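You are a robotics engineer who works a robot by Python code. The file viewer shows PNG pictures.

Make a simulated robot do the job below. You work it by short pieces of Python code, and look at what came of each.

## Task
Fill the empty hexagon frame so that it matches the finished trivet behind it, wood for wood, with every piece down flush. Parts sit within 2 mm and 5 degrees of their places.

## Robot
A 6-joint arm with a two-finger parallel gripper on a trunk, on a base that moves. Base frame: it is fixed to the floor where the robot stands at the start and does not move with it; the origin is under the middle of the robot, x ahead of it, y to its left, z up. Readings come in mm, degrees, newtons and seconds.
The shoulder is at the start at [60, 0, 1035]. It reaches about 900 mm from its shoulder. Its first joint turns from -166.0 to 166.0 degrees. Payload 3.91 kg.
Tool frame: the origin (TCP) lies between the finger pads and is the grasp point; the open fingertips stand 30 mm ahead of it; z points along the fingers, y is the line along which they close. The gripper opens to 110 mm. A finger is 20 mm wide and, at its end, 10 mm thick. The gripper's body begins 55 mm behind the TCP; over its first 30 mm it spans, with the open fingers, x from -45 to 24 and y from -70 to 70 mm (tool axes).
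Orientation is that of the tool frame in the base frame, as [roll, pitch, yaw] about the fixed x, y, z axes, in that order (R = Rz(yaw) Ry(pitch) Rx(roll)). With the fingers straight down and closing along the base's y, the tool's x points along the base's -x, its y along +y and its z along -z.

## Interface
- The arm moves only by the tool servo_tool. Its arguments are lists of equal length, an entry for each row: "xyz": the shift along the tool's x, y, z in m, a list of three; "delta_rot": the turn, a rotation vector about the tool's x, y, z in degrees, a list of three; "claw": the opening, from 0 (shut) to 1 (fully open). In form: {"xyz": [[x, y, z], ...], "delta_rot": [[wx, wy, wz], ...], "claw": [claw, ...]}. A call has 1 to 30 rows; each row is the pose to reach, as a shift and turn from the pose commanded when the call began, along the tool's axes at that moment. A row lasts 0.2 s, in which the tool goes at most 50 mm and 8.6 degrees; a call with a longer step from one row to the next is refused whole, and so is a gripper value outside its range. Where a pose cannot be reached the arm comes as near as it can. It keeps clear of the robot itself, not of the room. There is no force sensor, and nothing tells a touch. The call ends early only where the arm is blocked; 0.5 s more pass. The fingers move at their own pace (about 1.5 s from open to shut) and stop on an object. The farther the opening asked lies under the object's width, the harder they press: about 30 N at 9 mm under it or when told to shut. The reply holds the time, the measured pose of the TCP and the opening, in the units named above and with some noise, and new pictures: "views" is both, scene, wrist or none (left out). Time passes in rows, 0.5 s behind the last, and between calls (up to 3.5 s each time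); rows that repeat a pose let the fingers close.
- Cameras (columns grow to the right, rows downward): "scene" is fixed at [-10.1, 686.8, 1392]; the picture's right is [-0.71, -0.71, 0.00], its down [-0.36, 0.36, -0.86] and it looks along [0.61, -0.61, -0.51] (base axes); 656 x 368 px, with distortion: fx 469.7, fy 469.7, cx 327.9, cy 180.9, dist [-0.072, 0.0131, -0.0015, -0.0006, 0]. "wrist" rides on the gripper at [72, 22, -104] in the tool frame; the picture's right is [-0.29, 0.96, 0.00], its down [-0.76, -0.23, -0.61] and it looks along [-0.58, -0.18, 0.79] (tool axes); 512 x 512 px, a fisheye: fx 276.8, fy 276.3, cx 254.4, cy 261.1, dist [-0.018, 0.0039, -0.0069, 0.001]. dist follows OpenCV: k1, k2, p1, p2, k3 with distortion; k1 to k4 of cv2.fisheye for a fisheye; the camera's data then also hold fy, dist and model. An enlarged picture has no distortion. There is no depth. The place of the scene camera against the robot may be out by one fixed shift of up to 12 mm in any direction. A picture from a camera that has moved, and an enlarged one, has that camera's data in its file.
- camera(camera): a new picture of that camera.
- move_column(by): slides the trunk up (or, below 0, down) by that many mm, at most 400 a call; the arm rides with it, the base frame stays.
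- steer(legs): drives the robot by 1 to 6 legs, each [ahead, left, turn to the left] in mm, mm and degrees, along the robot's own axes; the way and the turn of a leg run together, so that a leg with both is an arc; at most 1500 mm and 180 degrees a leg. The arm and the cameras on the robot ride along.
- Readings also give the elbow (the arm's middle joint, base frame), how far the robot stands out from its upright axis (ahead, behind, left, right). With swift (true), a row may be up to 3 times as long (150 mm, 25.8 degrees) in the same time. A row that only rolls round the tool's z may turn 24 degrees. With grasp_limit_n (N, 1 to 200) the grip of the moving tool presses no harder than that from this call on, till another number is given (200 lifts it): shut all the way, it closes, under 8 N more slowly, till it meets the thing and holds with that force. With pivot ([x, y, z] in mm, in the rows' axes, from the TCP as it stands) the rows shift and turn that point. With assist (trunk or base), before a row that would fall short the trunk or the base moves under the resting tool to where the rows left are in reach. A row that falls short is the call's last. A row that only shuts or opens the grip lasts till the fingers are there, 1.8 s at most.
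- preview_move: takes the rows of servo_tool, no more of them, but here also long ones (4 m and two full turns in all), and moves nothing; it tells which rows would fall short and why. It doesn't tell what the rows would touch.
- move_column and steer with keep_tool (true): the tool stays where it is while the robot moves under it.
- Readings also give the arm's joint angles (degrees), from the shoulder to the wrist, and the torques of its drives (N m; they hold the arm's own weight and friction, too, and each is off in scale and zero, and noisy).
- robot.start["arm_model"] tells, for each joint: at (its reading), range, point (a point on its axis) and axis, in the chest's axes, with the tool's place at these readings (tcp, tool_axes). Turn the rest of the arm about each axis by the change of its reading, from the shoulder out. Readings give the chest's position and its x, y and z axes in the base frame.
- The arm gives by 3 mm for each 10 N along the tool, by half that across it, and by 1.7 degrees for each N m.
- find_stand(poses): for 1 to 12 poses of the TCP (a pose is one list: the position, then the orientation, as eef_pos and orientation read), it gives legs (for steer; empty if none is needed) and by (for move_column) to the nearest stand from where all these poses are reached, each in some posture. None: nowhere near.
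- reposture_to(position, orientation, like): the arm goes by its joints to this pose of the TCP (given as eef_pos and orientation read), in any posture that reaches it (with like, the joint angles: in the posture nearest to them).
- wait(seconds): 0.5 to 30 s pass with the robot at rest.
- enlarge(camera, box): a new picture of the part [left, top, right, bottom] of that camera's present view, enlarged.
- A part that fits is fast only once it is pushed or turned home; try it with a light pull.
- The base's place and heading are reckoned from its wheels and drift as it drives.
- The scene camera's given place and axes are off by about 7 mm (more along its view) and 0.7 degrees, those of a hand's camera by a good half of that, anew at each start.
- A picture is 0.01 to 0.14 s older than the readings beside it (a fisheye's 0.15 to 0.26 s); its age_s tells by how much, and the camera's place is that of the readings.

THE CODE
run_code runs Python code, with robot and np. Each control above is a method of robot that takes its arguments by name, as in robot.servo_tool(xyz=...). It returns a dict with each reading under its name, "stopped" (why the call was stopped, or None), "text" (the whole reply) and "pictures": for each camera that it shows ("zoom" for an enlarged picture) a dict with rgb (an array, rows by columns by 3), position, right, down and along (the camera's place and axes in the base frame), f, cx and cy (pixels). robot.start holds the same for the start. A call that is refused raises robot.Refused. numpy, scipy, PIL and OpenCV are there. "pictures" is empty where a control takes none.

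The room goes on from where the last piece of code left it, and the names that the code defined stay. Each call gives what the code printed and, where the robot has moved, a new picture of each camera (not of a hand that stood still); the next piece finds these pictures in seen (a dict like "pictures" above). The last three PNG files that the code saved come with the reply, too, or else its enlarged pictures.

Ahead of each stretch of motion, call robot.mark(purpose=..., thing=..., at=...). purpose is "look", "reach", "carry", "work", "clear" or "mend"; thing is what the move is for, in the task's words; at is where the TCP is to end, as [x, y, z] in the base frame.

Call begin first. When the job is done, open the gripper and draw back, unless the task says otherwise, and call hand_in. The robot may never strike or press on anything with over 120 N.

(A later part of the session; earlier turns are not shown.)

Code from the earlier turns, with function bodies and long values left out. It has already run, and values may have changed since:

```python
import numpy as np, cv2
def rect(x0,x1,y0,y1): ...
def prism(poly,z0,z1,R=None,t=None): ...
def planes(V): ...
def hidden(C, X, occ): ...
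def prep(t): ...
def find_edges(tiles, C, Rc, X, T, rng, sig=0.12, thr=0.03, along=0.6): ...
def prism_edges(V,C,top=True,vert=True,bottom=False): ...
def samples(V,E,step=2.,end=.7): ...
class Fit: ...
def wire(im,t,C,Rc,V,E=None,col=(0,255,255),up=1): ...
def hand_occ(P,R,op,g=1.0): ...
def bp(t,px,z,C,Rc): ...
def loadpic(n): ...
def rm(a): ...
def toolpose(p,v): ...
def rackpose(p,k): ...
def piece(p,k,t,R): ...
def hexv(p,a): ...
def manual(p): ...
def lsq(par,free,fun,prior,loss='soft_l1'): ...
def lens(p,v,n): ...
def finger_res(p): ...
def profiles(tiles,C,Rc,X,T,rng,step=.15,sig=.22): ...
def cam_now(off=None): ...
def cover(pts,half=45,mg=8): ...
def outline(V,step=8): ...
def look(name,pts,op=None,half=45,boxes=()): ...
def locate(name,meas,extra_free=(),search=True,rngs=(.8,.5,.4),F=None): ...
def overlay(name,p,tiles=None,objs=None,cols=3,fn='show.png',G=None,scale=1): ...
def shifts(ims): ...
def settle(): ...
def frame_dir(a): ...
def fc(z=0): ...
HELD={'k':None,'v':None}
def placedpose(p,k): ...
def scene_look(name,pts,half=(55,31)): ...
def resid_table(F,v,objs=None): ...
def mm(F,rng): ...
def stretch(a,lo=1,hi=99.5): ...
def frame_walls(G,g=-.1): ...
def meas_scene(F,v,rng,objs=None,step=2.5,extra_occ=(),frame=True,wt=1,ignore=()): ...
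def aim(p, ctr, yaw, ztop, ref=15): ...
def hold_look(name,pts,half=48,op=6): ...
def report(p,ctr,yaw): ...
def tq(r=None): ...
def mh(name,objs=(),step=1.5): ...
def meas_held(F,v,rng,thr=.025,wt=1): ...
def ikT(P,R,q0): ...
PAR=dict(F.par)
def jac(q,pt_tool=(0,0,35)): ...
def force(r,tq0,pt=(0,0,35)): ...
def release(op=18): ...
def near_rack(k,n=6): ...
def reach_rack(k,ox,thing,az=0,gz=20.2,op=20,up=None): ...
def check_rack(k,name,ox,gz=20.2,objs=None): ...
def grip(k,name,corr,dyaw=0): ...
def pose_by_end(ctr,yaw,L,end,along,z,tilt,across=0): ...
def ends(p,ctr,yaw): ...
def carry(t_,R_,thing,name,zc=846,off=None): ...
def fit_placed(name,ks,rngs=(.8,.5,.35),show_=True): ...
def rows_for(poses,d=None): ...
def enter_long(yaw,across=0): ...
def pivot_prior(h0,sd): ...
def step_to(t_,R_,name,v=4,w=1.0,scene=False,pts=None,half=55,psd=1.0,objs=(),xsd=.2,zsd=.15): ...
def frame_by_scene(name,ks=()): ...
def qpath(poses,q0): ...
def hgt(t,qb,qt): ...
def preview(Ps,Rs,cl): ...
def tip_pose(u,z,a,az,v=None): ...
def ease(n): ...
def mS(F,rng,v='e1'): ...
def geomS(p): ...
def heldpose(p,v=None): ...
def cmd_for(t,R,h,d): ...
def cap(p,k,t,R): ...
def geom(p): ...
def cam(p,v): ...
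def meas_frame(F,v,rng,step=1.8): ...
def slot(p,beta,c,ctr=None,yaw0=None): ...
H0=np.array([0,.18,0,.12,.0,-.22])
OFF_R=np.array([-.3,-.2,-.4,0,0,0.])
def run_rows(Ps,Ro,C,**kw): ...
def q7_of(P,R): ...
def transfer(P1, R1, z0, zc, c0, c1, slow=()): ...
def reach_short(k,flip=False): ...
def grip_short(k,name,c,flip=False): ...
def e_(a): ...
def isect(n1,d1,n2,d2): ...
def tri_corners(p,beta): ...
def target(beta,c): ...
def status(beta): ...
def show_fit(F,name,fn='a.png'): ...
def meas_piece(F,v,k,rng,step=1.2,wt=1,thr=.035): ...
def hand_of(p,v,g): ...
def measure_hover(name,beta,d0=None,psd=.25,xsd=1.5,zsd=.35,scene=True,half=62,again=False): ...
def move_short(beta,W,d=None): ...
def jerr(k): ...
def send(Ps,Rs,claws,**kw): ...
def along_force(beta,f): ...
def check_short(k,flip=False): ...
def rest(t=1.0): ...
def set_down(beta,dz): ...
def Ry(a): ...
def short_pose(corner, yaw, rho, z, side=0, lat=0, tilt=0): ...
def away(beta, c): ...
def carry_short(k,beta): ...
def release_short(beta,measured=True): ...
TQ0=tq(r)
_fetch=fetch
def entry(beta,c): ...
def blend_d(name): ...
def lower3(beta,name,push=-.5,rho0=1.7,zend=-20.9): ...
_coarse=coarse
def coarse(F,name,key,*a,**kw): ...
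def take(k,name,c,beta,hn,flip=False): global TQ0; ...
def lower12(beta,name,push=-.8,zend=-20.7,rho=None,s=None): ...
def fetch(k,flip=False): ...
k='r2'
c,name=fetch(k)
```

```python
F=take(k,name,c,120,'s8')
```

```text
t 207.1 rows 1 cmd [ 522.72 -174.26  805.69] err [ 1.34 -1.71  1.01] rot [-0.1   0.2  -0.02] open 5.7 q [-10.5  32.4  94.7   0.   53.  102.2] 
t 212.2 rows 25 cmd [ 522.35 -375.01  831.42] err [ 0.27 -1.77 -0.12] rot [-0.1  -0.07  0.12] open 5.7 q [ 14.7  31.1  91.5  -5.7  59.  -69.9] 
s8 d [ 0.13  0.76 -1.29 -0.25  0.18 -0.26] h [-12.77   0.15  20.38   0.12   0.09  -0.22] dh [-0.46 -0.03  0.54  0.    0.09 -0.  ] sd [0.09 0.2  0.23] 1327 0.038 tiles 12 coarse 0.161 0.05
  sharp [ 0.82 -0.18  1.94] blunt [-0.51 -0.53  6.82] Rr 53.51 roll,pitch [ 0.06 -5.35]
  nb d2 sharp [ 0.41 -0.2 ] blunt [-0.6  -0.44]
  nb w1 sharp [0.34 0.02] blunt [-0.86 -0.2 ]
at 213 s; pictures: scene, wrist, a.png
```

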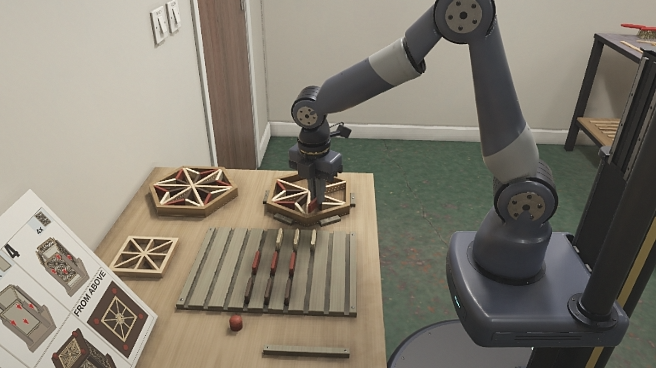

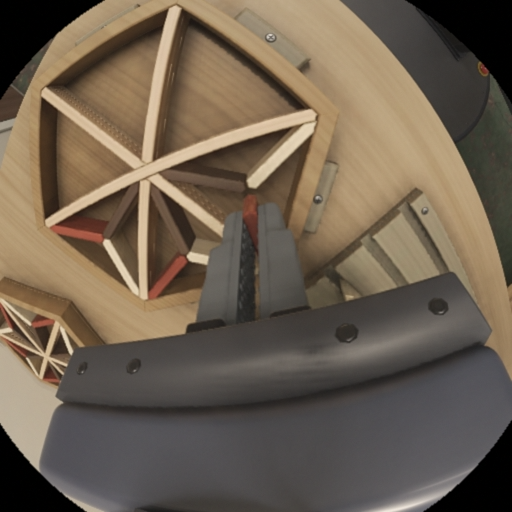

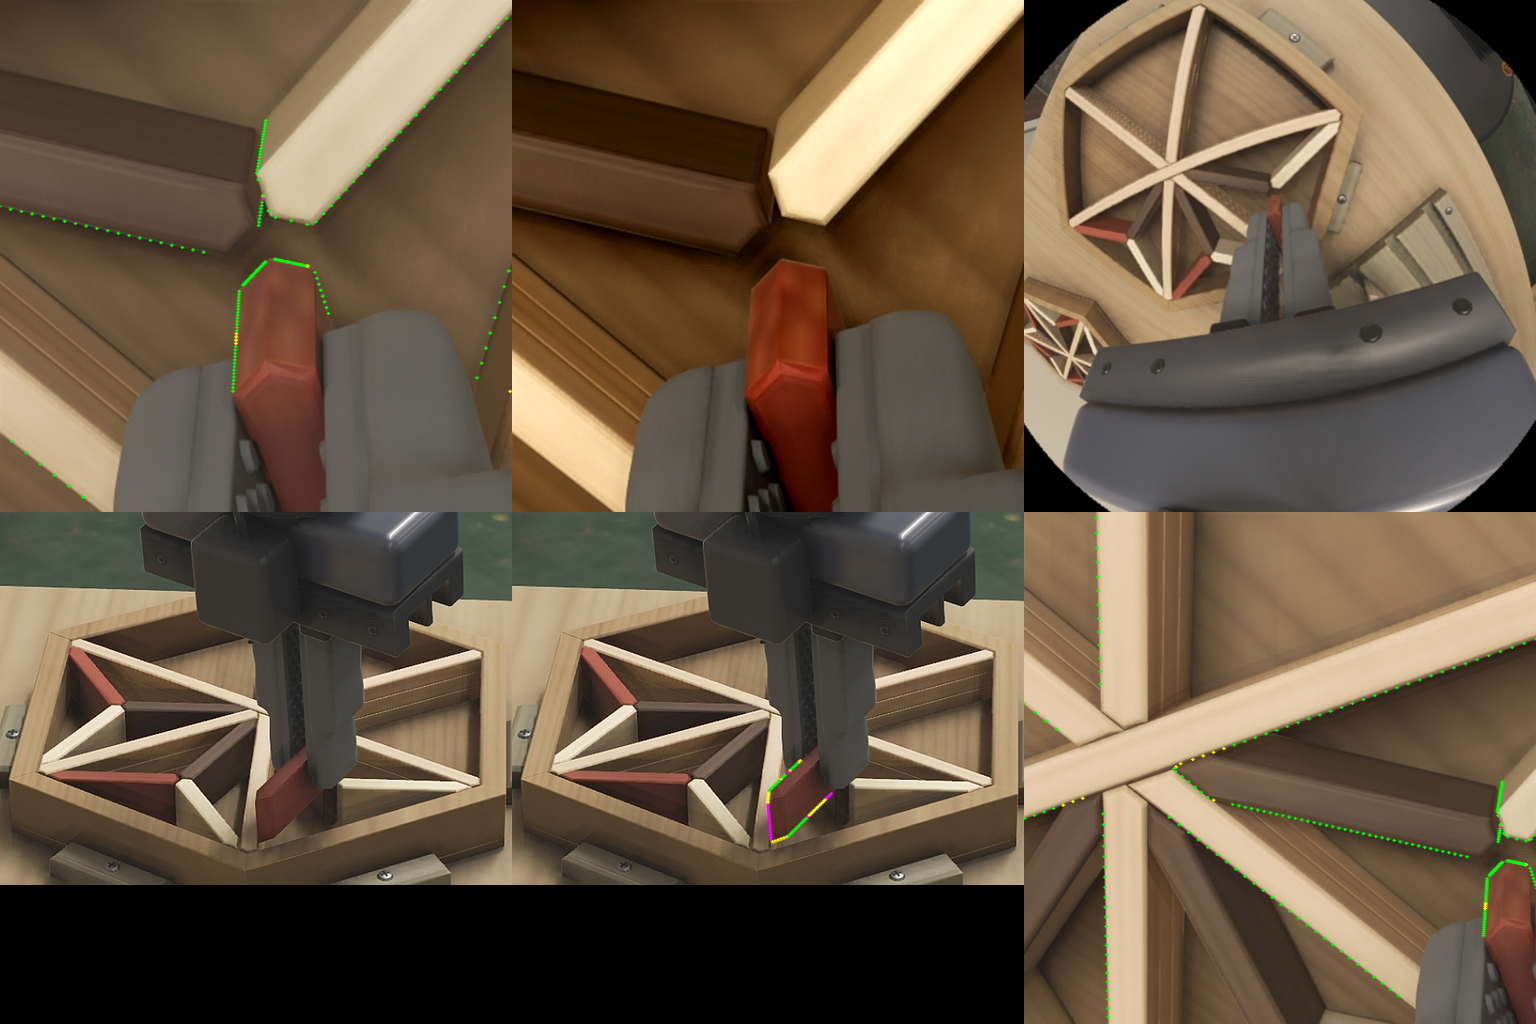

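```python
F=lower3(120,'s8',rho0=1.6)
```

```text
t 214.5 rows 8 cmd [ 521.46 -377.44  820.39] err [ 0.11 -0.81 -0.29] rot [-0.2   0.25 -0.08] open 5.7 q [ 17.2  31.6  92.9  -0.3  55.6 -75.5] 
  F [-0.21 -0.21  0.65]
entered: along,lat,z force [ 0.25 -0.01  0.02]
t 216.5 rows 6 cmd [ 521.21 -377.86  805.08] err [ 1.73 -0.96  0.22] rot [-0.08  0.06  0.02] open 5.7 q [ 17.6  33.2  93.7   0.4  53.2 -76.3] 
  F [-1.3  -0.8   2.21]
along,lat,z force [ 1.12 -0.96  2.56]
s8e d [ 0.4  -0.09 -0.99 -0.22  0.18 -0.24] h [-12.77   0.15  20.38   0.12   0.09  -0.22] dh [-0.   -0.    0.   -0.    0.01 -0.  ] sd [0.15 0.13 0.4 ] 1046 0.036 tiles 13 coarse 0.177 0.05
  sharp [  1.09   0.29 -20.63] blunt [ -0.29   0.4  -20.65] Rr 53.78 roll,pitch [-0.01  0.03]
  nb d2 sharp [0.6  0.39] blunt [-0.52  0.12]
  nb w1 sharp [0.35 0.02] blunt [-1.01 -0.24]
at 217 s; pictures: scene, wrist, a.png
```

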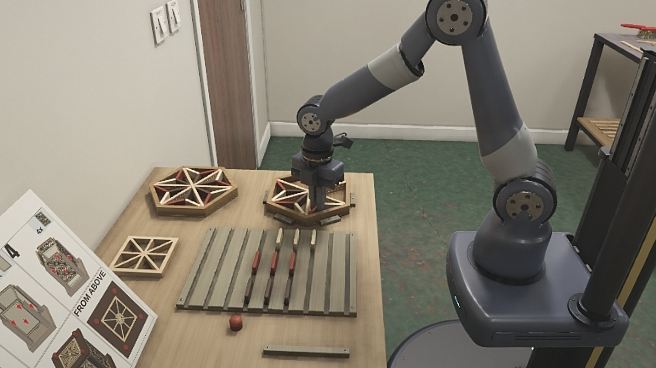

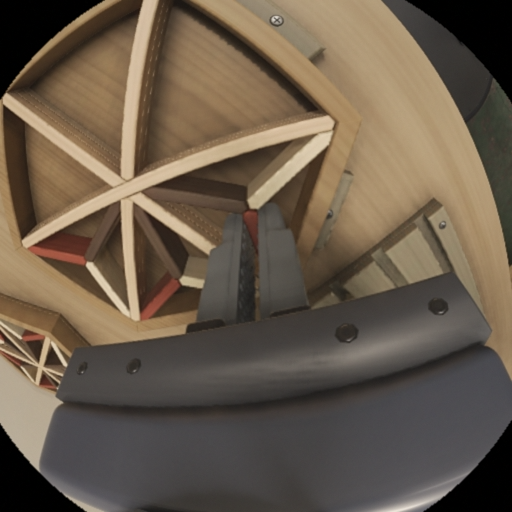

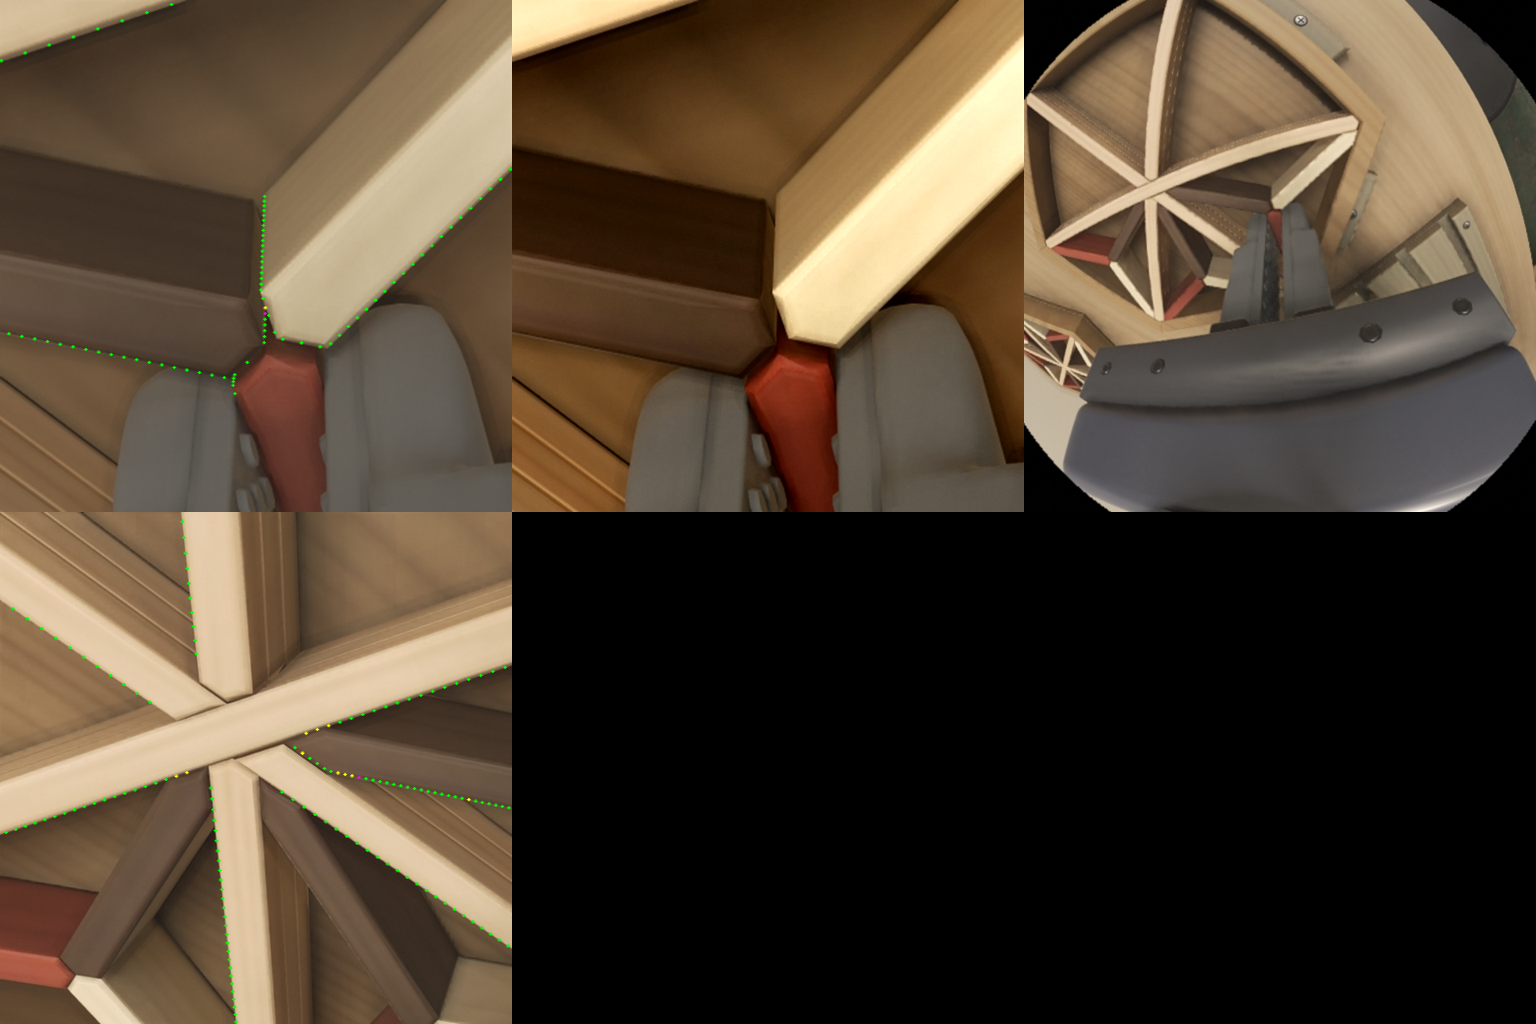

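```python
release_short(120)
k='r5';c,name=fetch(k,True)
```

```text
t 217.7 rows 1 cmd [ 521.21 -377.86  805.08] err [ 2.   -0.8   0.22] rot [-0.08  0.06  0.02] open 9.8 q [ 17.5  33.2  93.6   0.4  53.3 -76.2] 
  F after [-0.33 -0.46  1.07]
t 221.0 rows 16 cmd [ 630.63 -174.17  805.69] err [ 0.95 -0.91 -1.09] rot [-0.1  -0.2  -0.12] open 17.6 q [ -8.2  45.6  71.5  -0.1  62.8 -80. ] 
g_r5 off [-0.13  1.14 -0.97 -0.11  0.11 -0.18] sd [0.06 0.08 0.13 0.09 0.11 0.03] n,med 212 0.028 ('coarse', array([-0.4 ,  0.4 ,  0.  , -0.33]), np.float64(0.238), np.float64(0.042))
corr [ 0.53 -0.54  0.17]
at 222 s; pictures: scene, wrist, a.png, b.png
```

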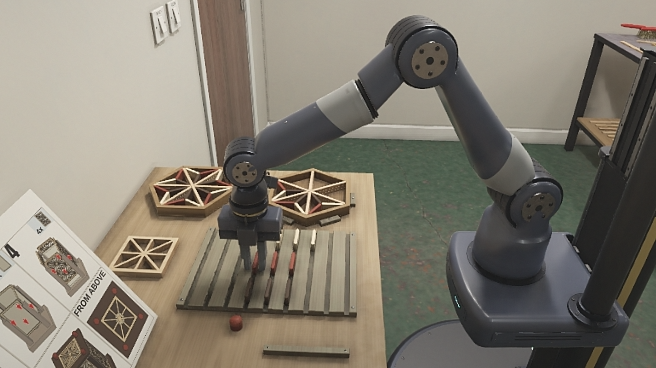

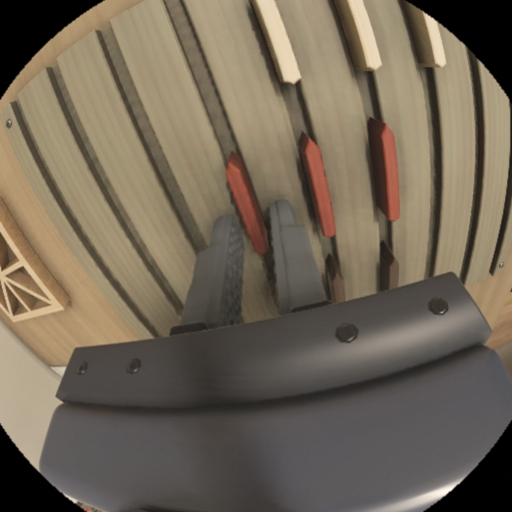

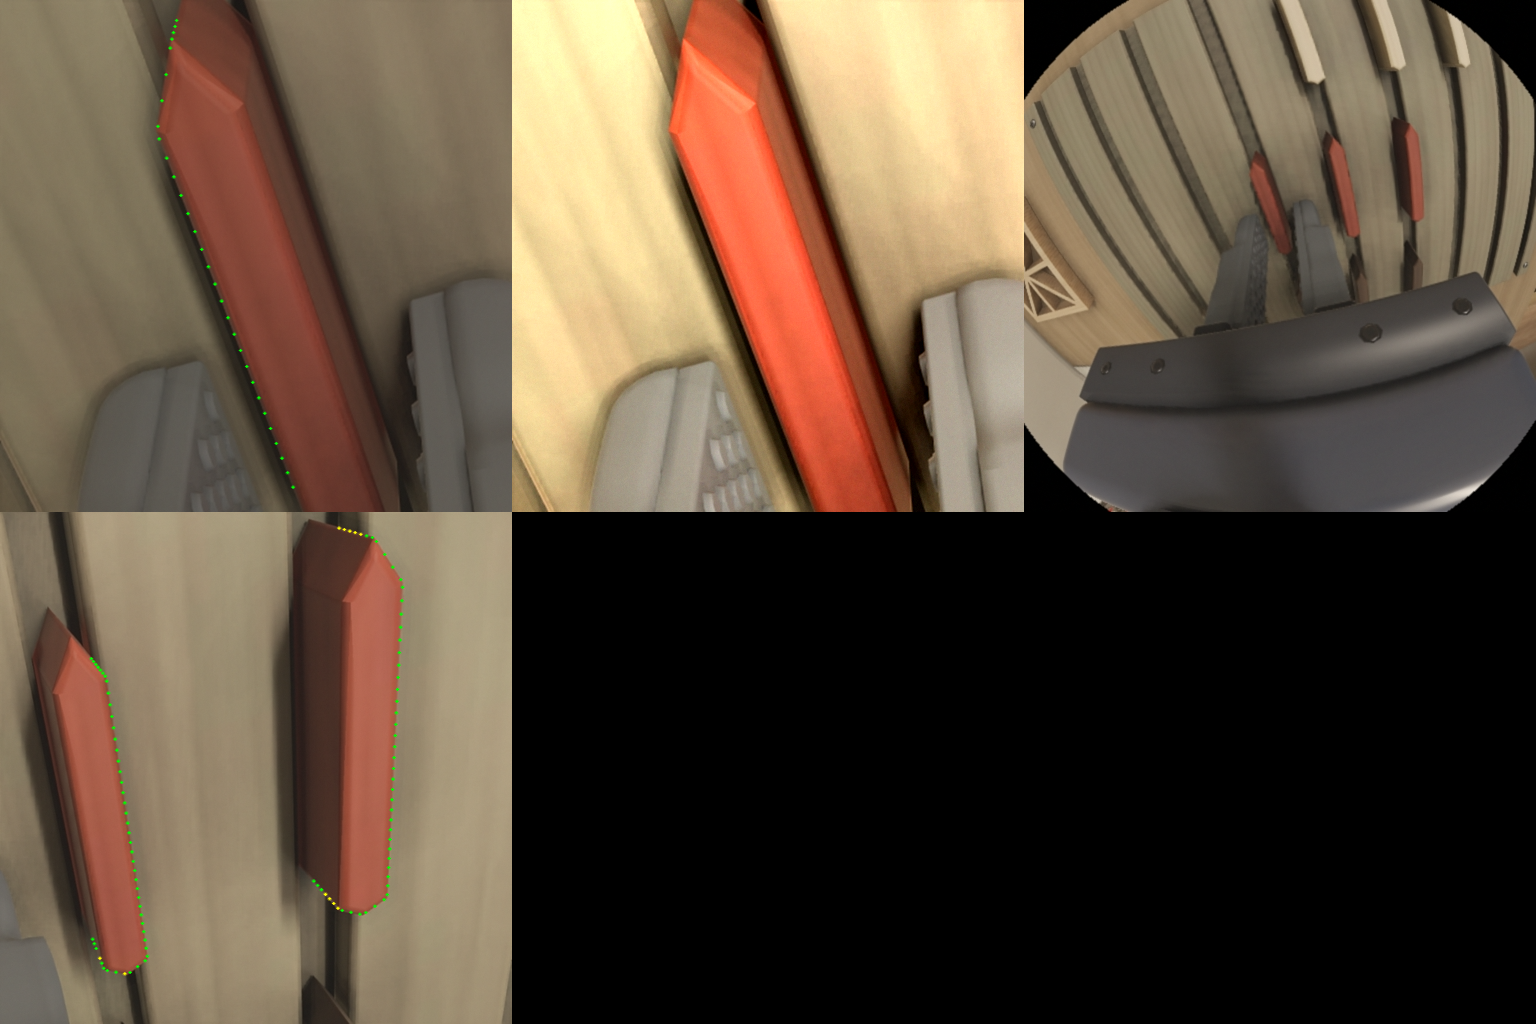

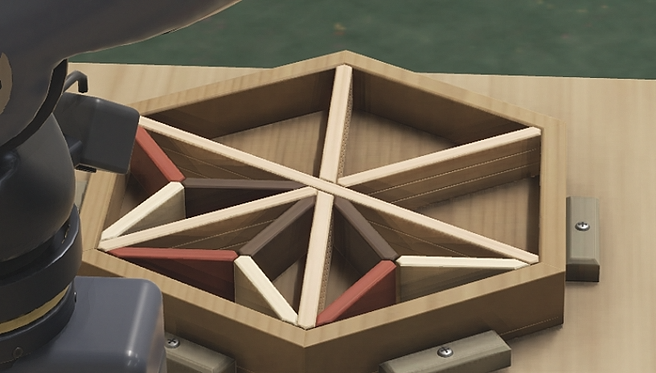

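```python
F=take(k,name,c*0,180,'s9',True)
```

```text
t 222.3 rows 1 cmd [ 630.63 -174.17  805.69] err [ 0.75  0.22 -0.99] rot [-0.2  -0.1  -0.12] open 5.6 q [ -8.2  45.6  71.6  -0.2  62.8 -79.9] 
t 227.7 rows 26 cmd [ 477.68 -431.45  828.43] err [ 1.8  -1.76 -0.23] rot [0.03 0.25 0.2 ] open 5.6 q [26.5 28.  96.8  0.1 55.1 35. ] 
s9 d [ 0.18 -0.24 -1.2   0.1   0.23 -0.08] h [15.61 -0.01 19.53  0.09  0.1  -0.25] dh [ 2.31 -0.19 -0.53 -0.03  0.1  -0.03] sd [0.09 0.19 0.22] 800 0.028 tiles 7 coarse 0.193 0.055
  sharp [-0.53 -0.02  3.49] blunt [-1.25 -0.16  3.25] Rr 53.12 roll,pitch [-0.04  0.26]
at 228 s; pictures: scene, wrist, a.png
```

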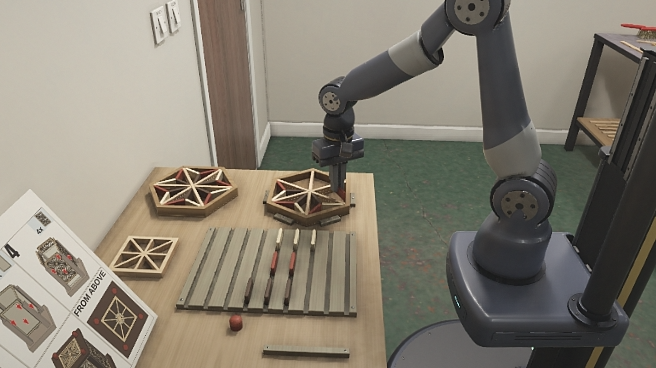

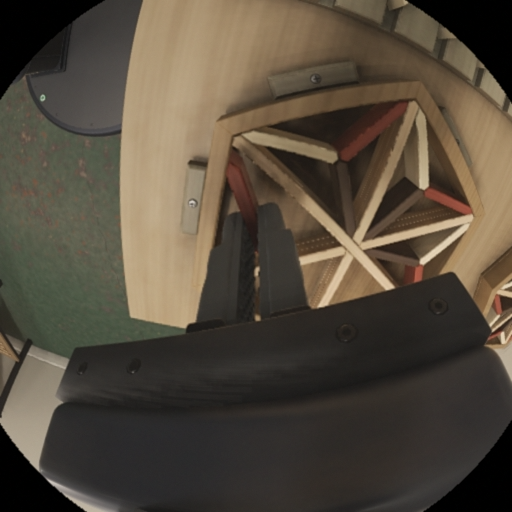

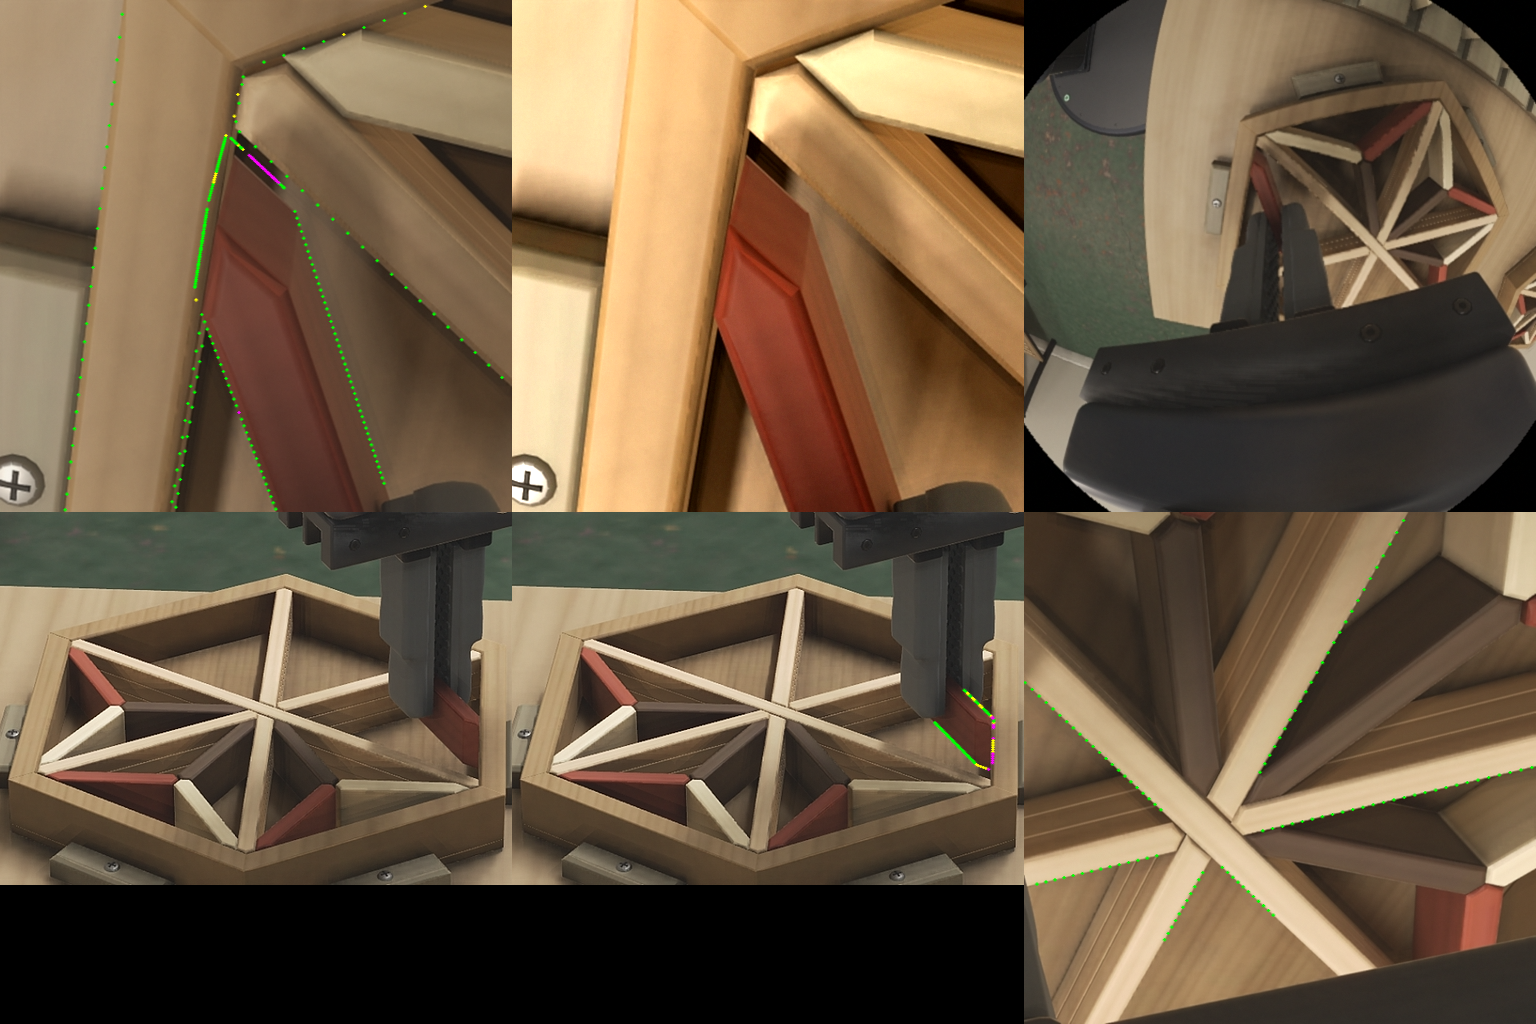

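```python
HR=[1.2]
def coarse(F,name,key,idx,rng,fn):
    if key=='h': rng=[(HR[0],25)]
    try: return _coarse(F,name,key,idx,rng,fn)
    except ValueError:
        if key!='h': raise
        print('(held piece hidden)');return None
PAR['h']=H0+[13.2,0,20.05,0,0,0];HR[0]=.8
F=measure_hover('s9',180,PAR['d_s9'],again=True,xsd=.8);status(180);show_fit(F,'s9');HR[0]=1.4
```

```text
s9 d [ 0.17 -0.28 -1.25  0.14  0.23 -0.08] h [13.88  0.01 19.59  0.13  0.14 -0.16] dh [ 0.68 -0.17 -0.46  0.01  0.14  0.06] sd [0.08 0.19 0.21] 795 0.032 tiles 7 coarse 0.205 0.054
  sharp [1.19 0.01 3.41] blunt [ 0.51 -0.23  3.11] Rr 53.08 roll,pitch [-0.05  0.33]
at 228 s; pictures: a.png
```

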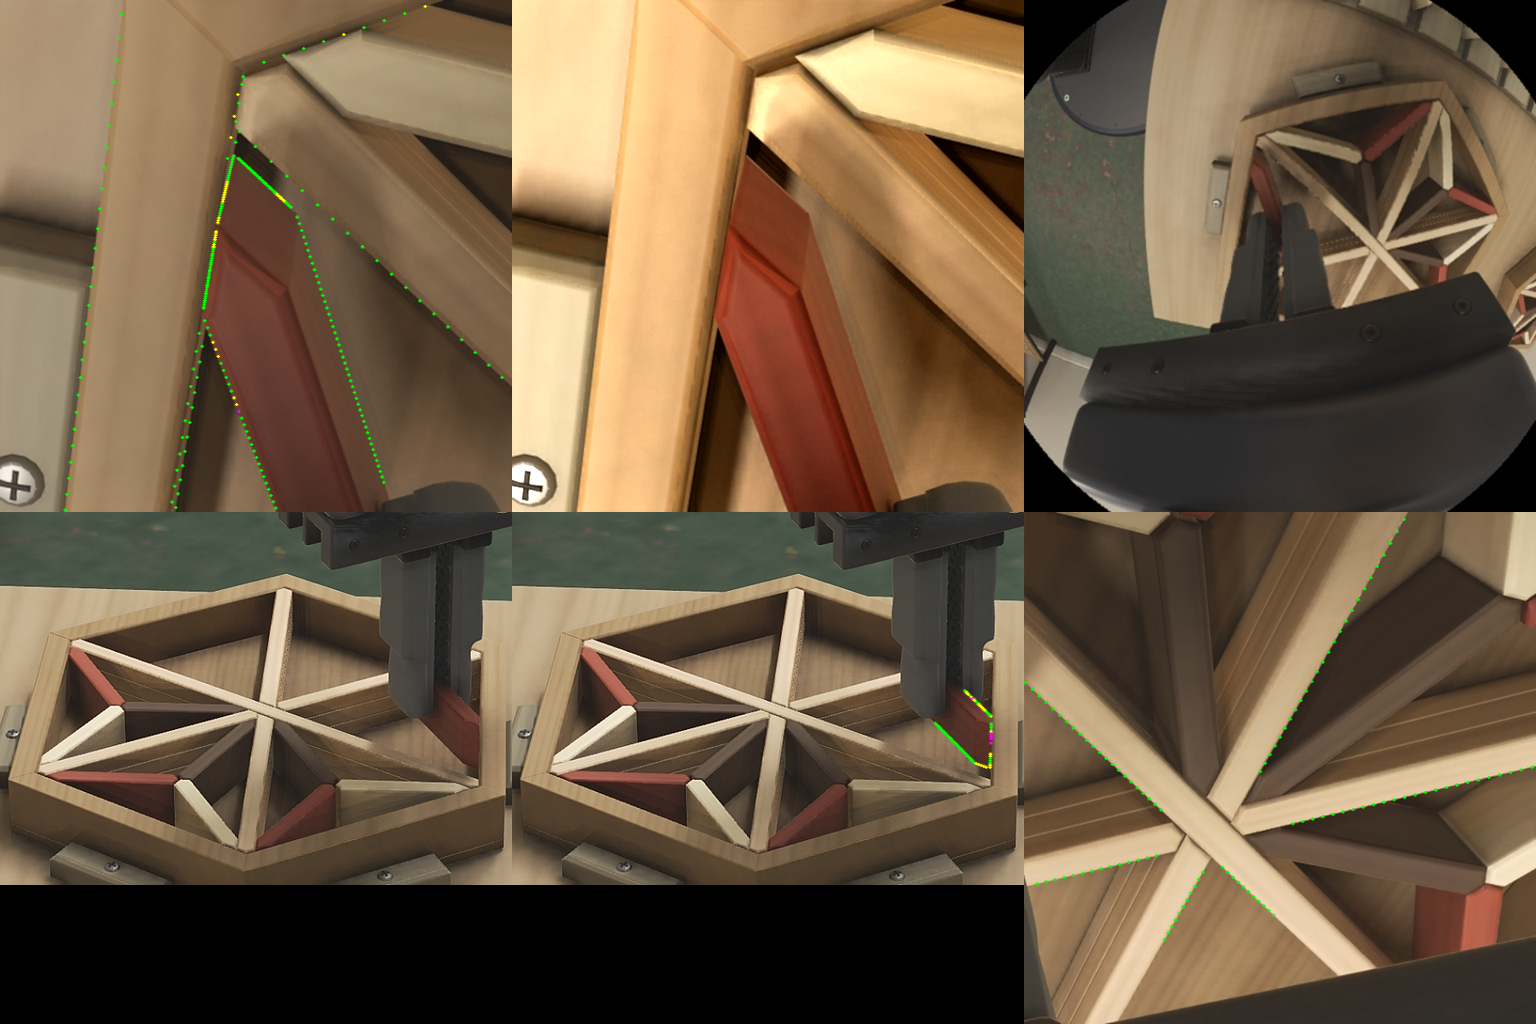

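```python
F=lower12(180,'s9',rho=1.7)
```

```text
t 230.5 rows 11 cmd [ 476.69 -429.46  804.52] err [ 1.55 -1.69  1.08] rot [ 0.28 -0.12 -0.26] open 5.6 q [26.4 30.2 98.8  0.3 50.5 35. ] 
  F [ 1.74 -1.5   2.82]
along,lat,z force [2.25 0.95 2.69]
s9e d [ 0.36 -0.01 -0.98  0.45  0.06 -0.33] h [13.83  0.02 19.56  0.    0.22 -0.19] dh [-0.05  0.01 -0.03 -0.13  0.08 -0.03] sd [0.09 0.12 0.33] 535 0.029 tiles 8 coarse 0.156 0.049
  sharp [ -0.16   0.2  -20.26] blunt [ -1.4    0.19 -20.5 ] Rr 53.65 roll,pitch [0.42 0.26]
at 231 s; pictures: scene, wrist, a.png
```

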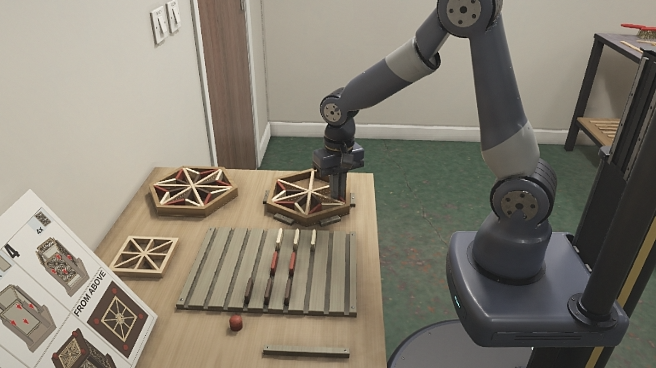

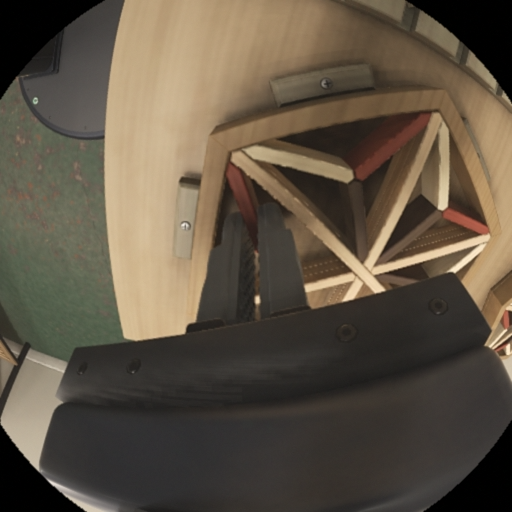

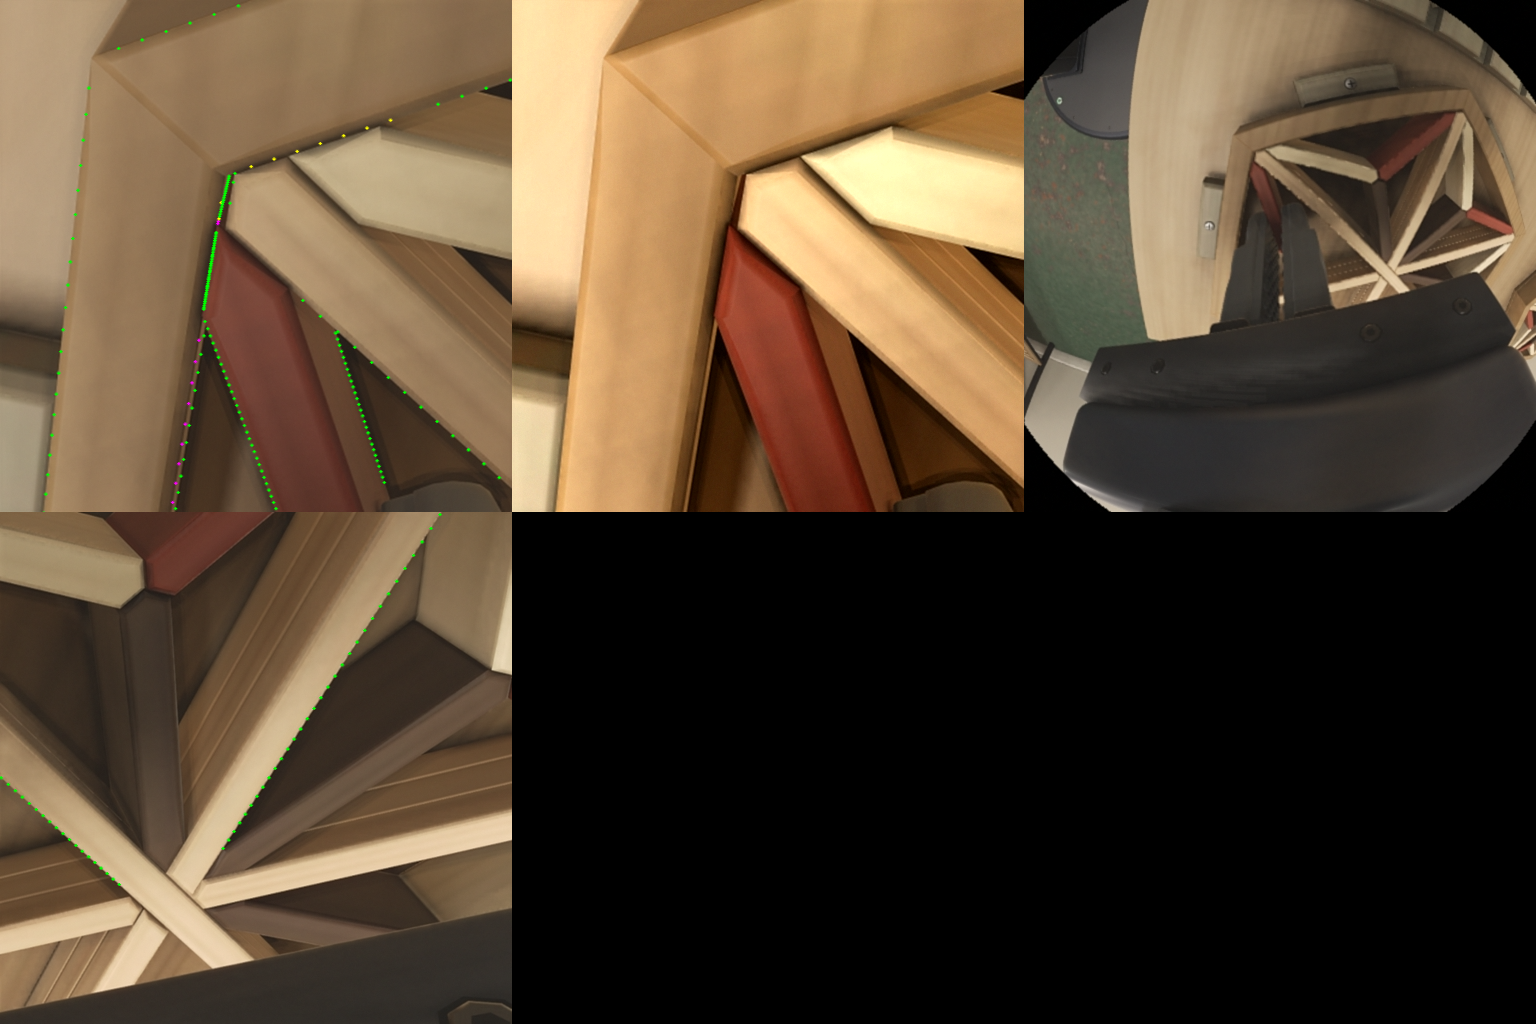

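```python
release_short(180)
k='w2';c,name=fetch(k)
```

```text
t 231.8 rows 1 cmd [ 476.69 -429.46  804.52] err [ 0.57 -0.54  0.38] rot [ 0.23 -0.04 -0.26] open 9.6 q [26.4 30.2 98.8  0.3 50.6 35. ] 
  F after [ 0.2  -0.2  -0.23]
t 235.0 rows 15 cmd [ 524.   -250.59  805.69] err [ 0.06 -2.34 -0.09] rot [ 0.1   0.2  -0.12] open 17.8 q [ 0.1 31.4 96.3  0.1 52.3 91.6] 
g_w2 off [-0.42  0.22 -0.4   0.01 -0.05 -0.16] sd [0.06 0.1  0.13 0.11 0.12 0.04] n,med 177 0.027 ('coarse', array([1.2, 0. , 0.8, 0. ]), np.float64(0.231), np.float64(0.058))
corr [-1.18  0.08 -0.4 ]
at 236 s; pictures: scene, wrist, a.png, b.png
```

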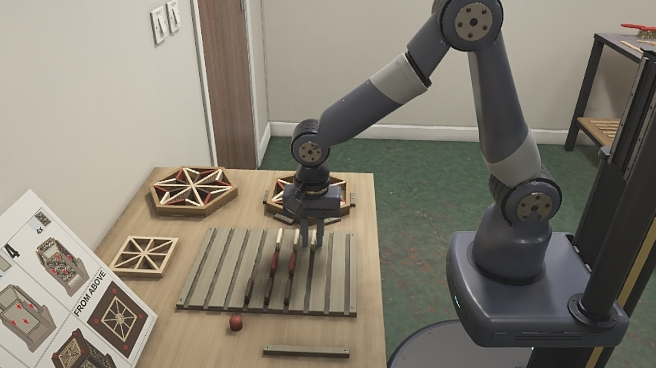

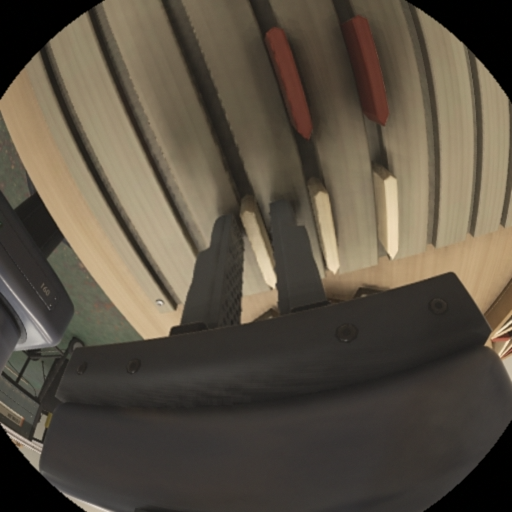

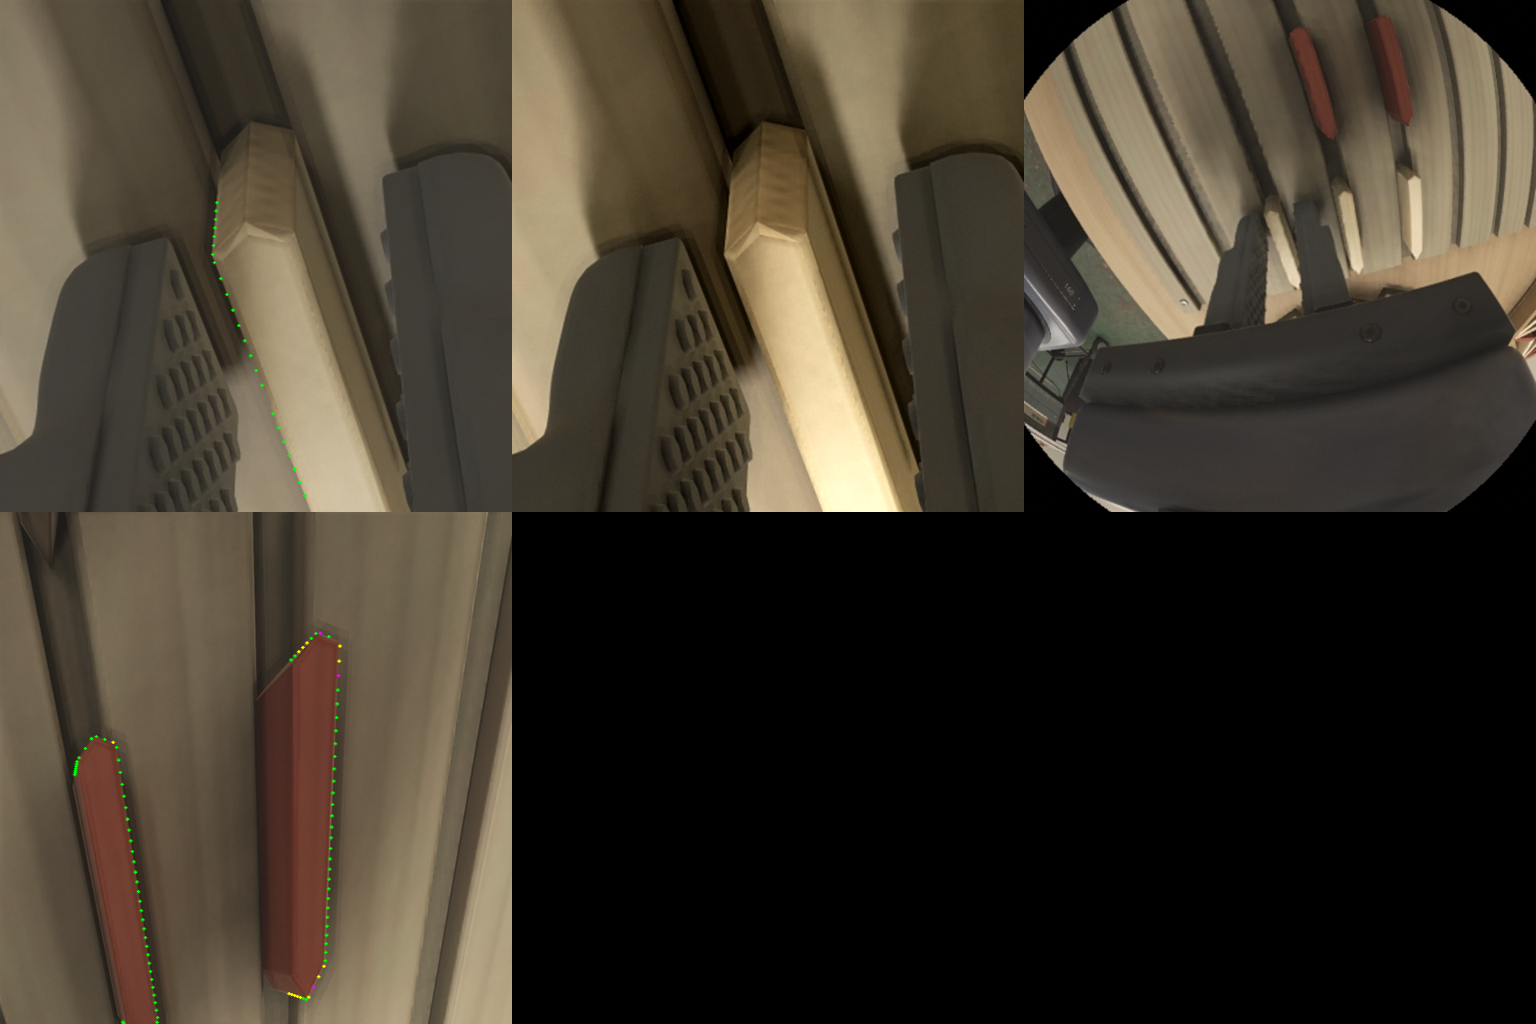

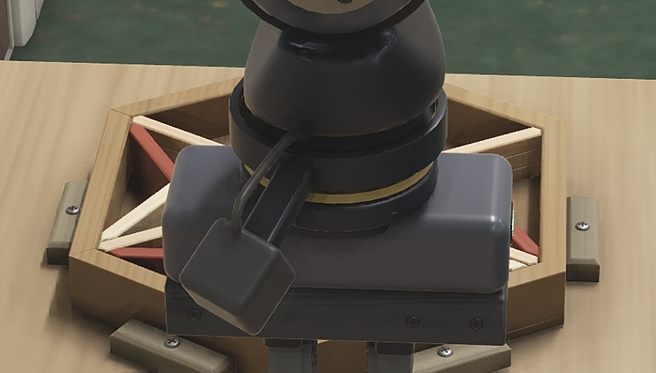

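```python
F=take(k,name,c+[0,-.2,0],180,'s10')
```

```text
t 236.4 rows 2 cmd [ 522.82 -250.71  805.69] err [ 1.13 -1.45  0.51] rot [ 0.    0.3  -0.12] open 6.0 q [ 0.2 31.4 96.4  0.1 52.3 91.5] 
t 239.6 rows 13 cmd [ 478.36 -453.03  828.96] err [ 0.43 -2.03 -0.36] rot [-0.18  0.    0.33] open 6.0 q [29.2 29.  95.1 -0.1 55.5 94.7] 
s10 d [-0.1  -0.39 -1.06 -0.05 -0.09 -0.05] h [-12.14   0.18  20.67   0.09  -0.04  -0.23] dh [ 0.47 -0.    0.08 -0.03 -0.04 -0.01] sd [0.11 0.22 0.24] 1043 0.033 tiles 11 coarse 0.167 0.048
  sharp [ 1.71 -0.    2.84] blunt [ 0.68 -2.12  2.86] Rr 53.40 roll,pitch [-0.22 -0.02]
  nb r5 sharp [ 0.45 -0.05] blunt [-0.72 -0.01]
at 240 s; pictures: scene, wrist, a.png
```

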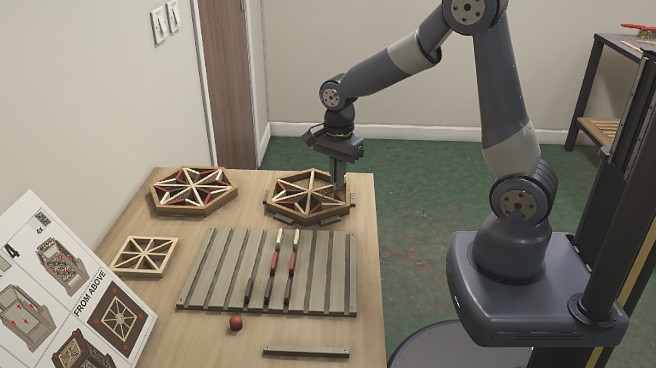

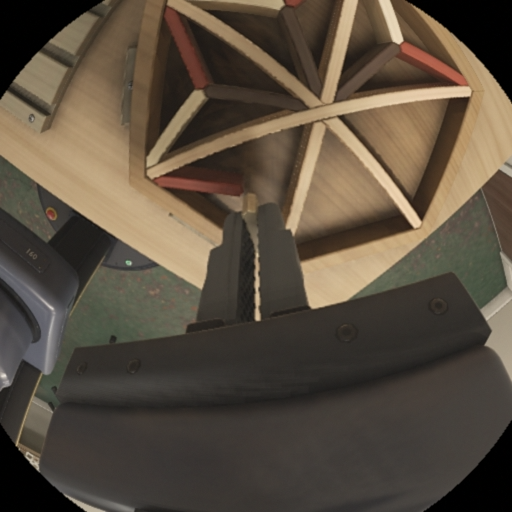

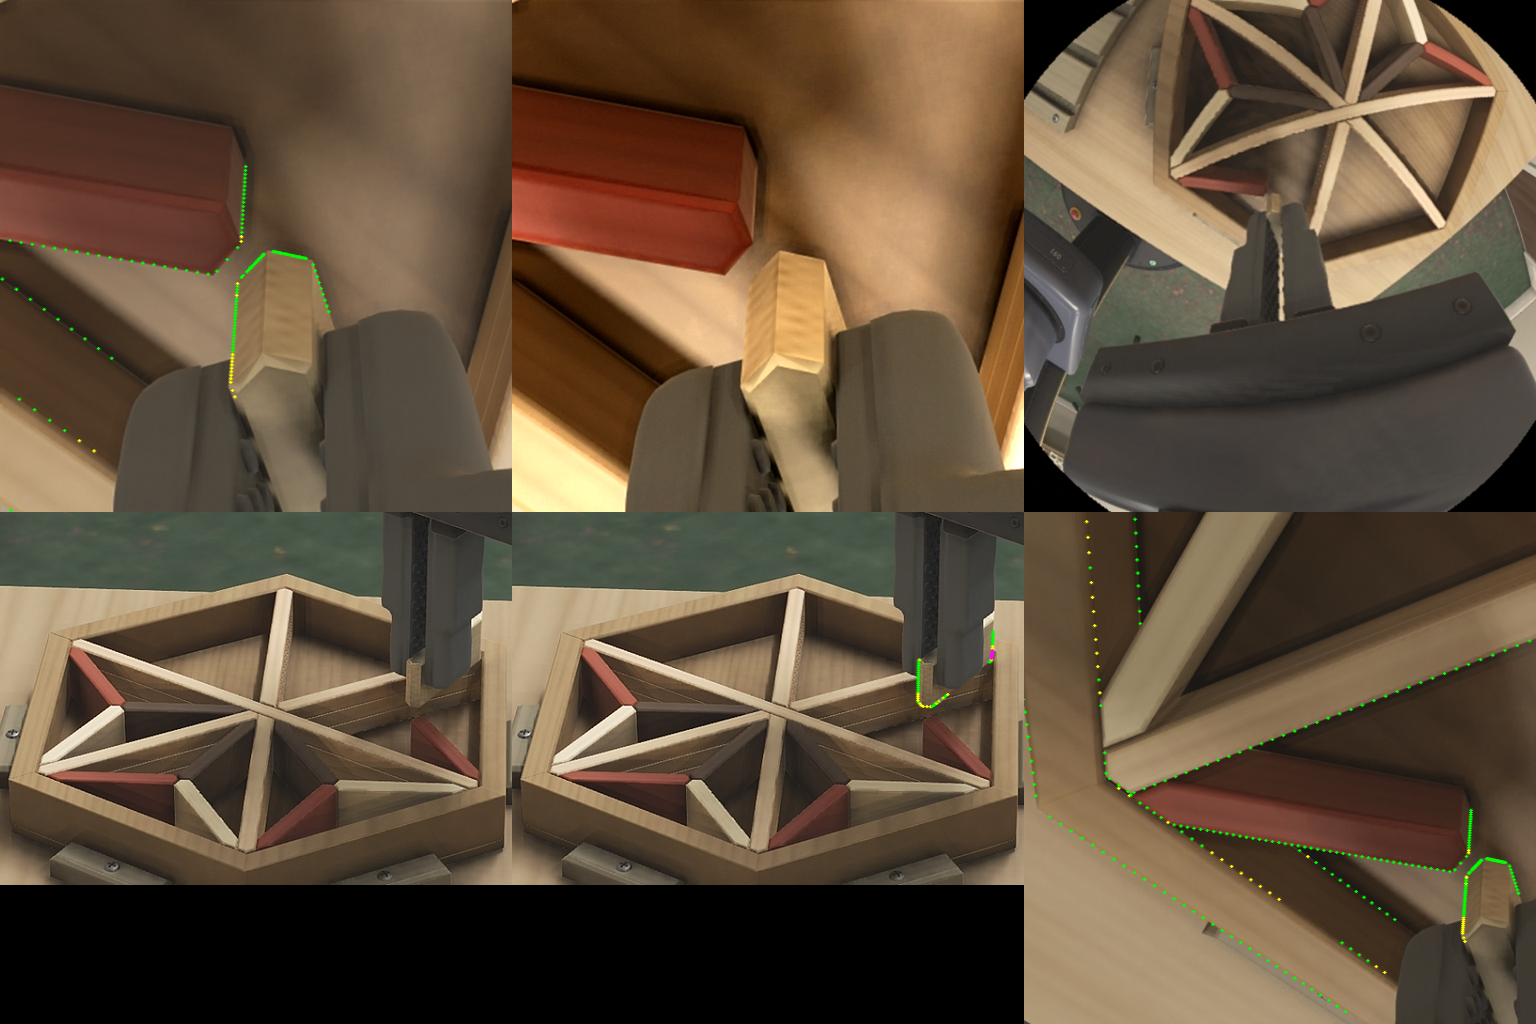

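```python
F=lower12(180,'s10',rho=1.6)
```

```text
t 242.4 rows 11 cmd [ 475.91 -454.47  805.48] err [ 0.21 -0.87  1.32] rot [ 0.12 -0.32 -0.09] open 6.0 q [29.7 31.4 96.4  0.4 51.9 91.9] 
  F [3.44 0.12 2.53]
along,lat,z force [ 1.89 -2.99  2.21]
s10e d [ 0.45 -0.42 -0.79  0.21 -0.38 -0.2 ] h [-12.09   0.13  20.67   0.07  -0.06  -0.27] dh [ 0.05 -0.05 -0.01 -0.01 -0.01 -0.04] sd [0.1  0.12 0.36] 904 0.031 tiles 13 coarse 0.167 0.052
  sharp [  0.41  -0.08 -20.6 ] blunt [ -0.95  -0.35 -20.27] Rr 53.77 roll,pitch [-0.13 -0.36]
  nb r5 sharp [ 0.2  -0.13] blunt [-1.18  0.07]
at 243 s; pictures: scene, wrist, a.png
```

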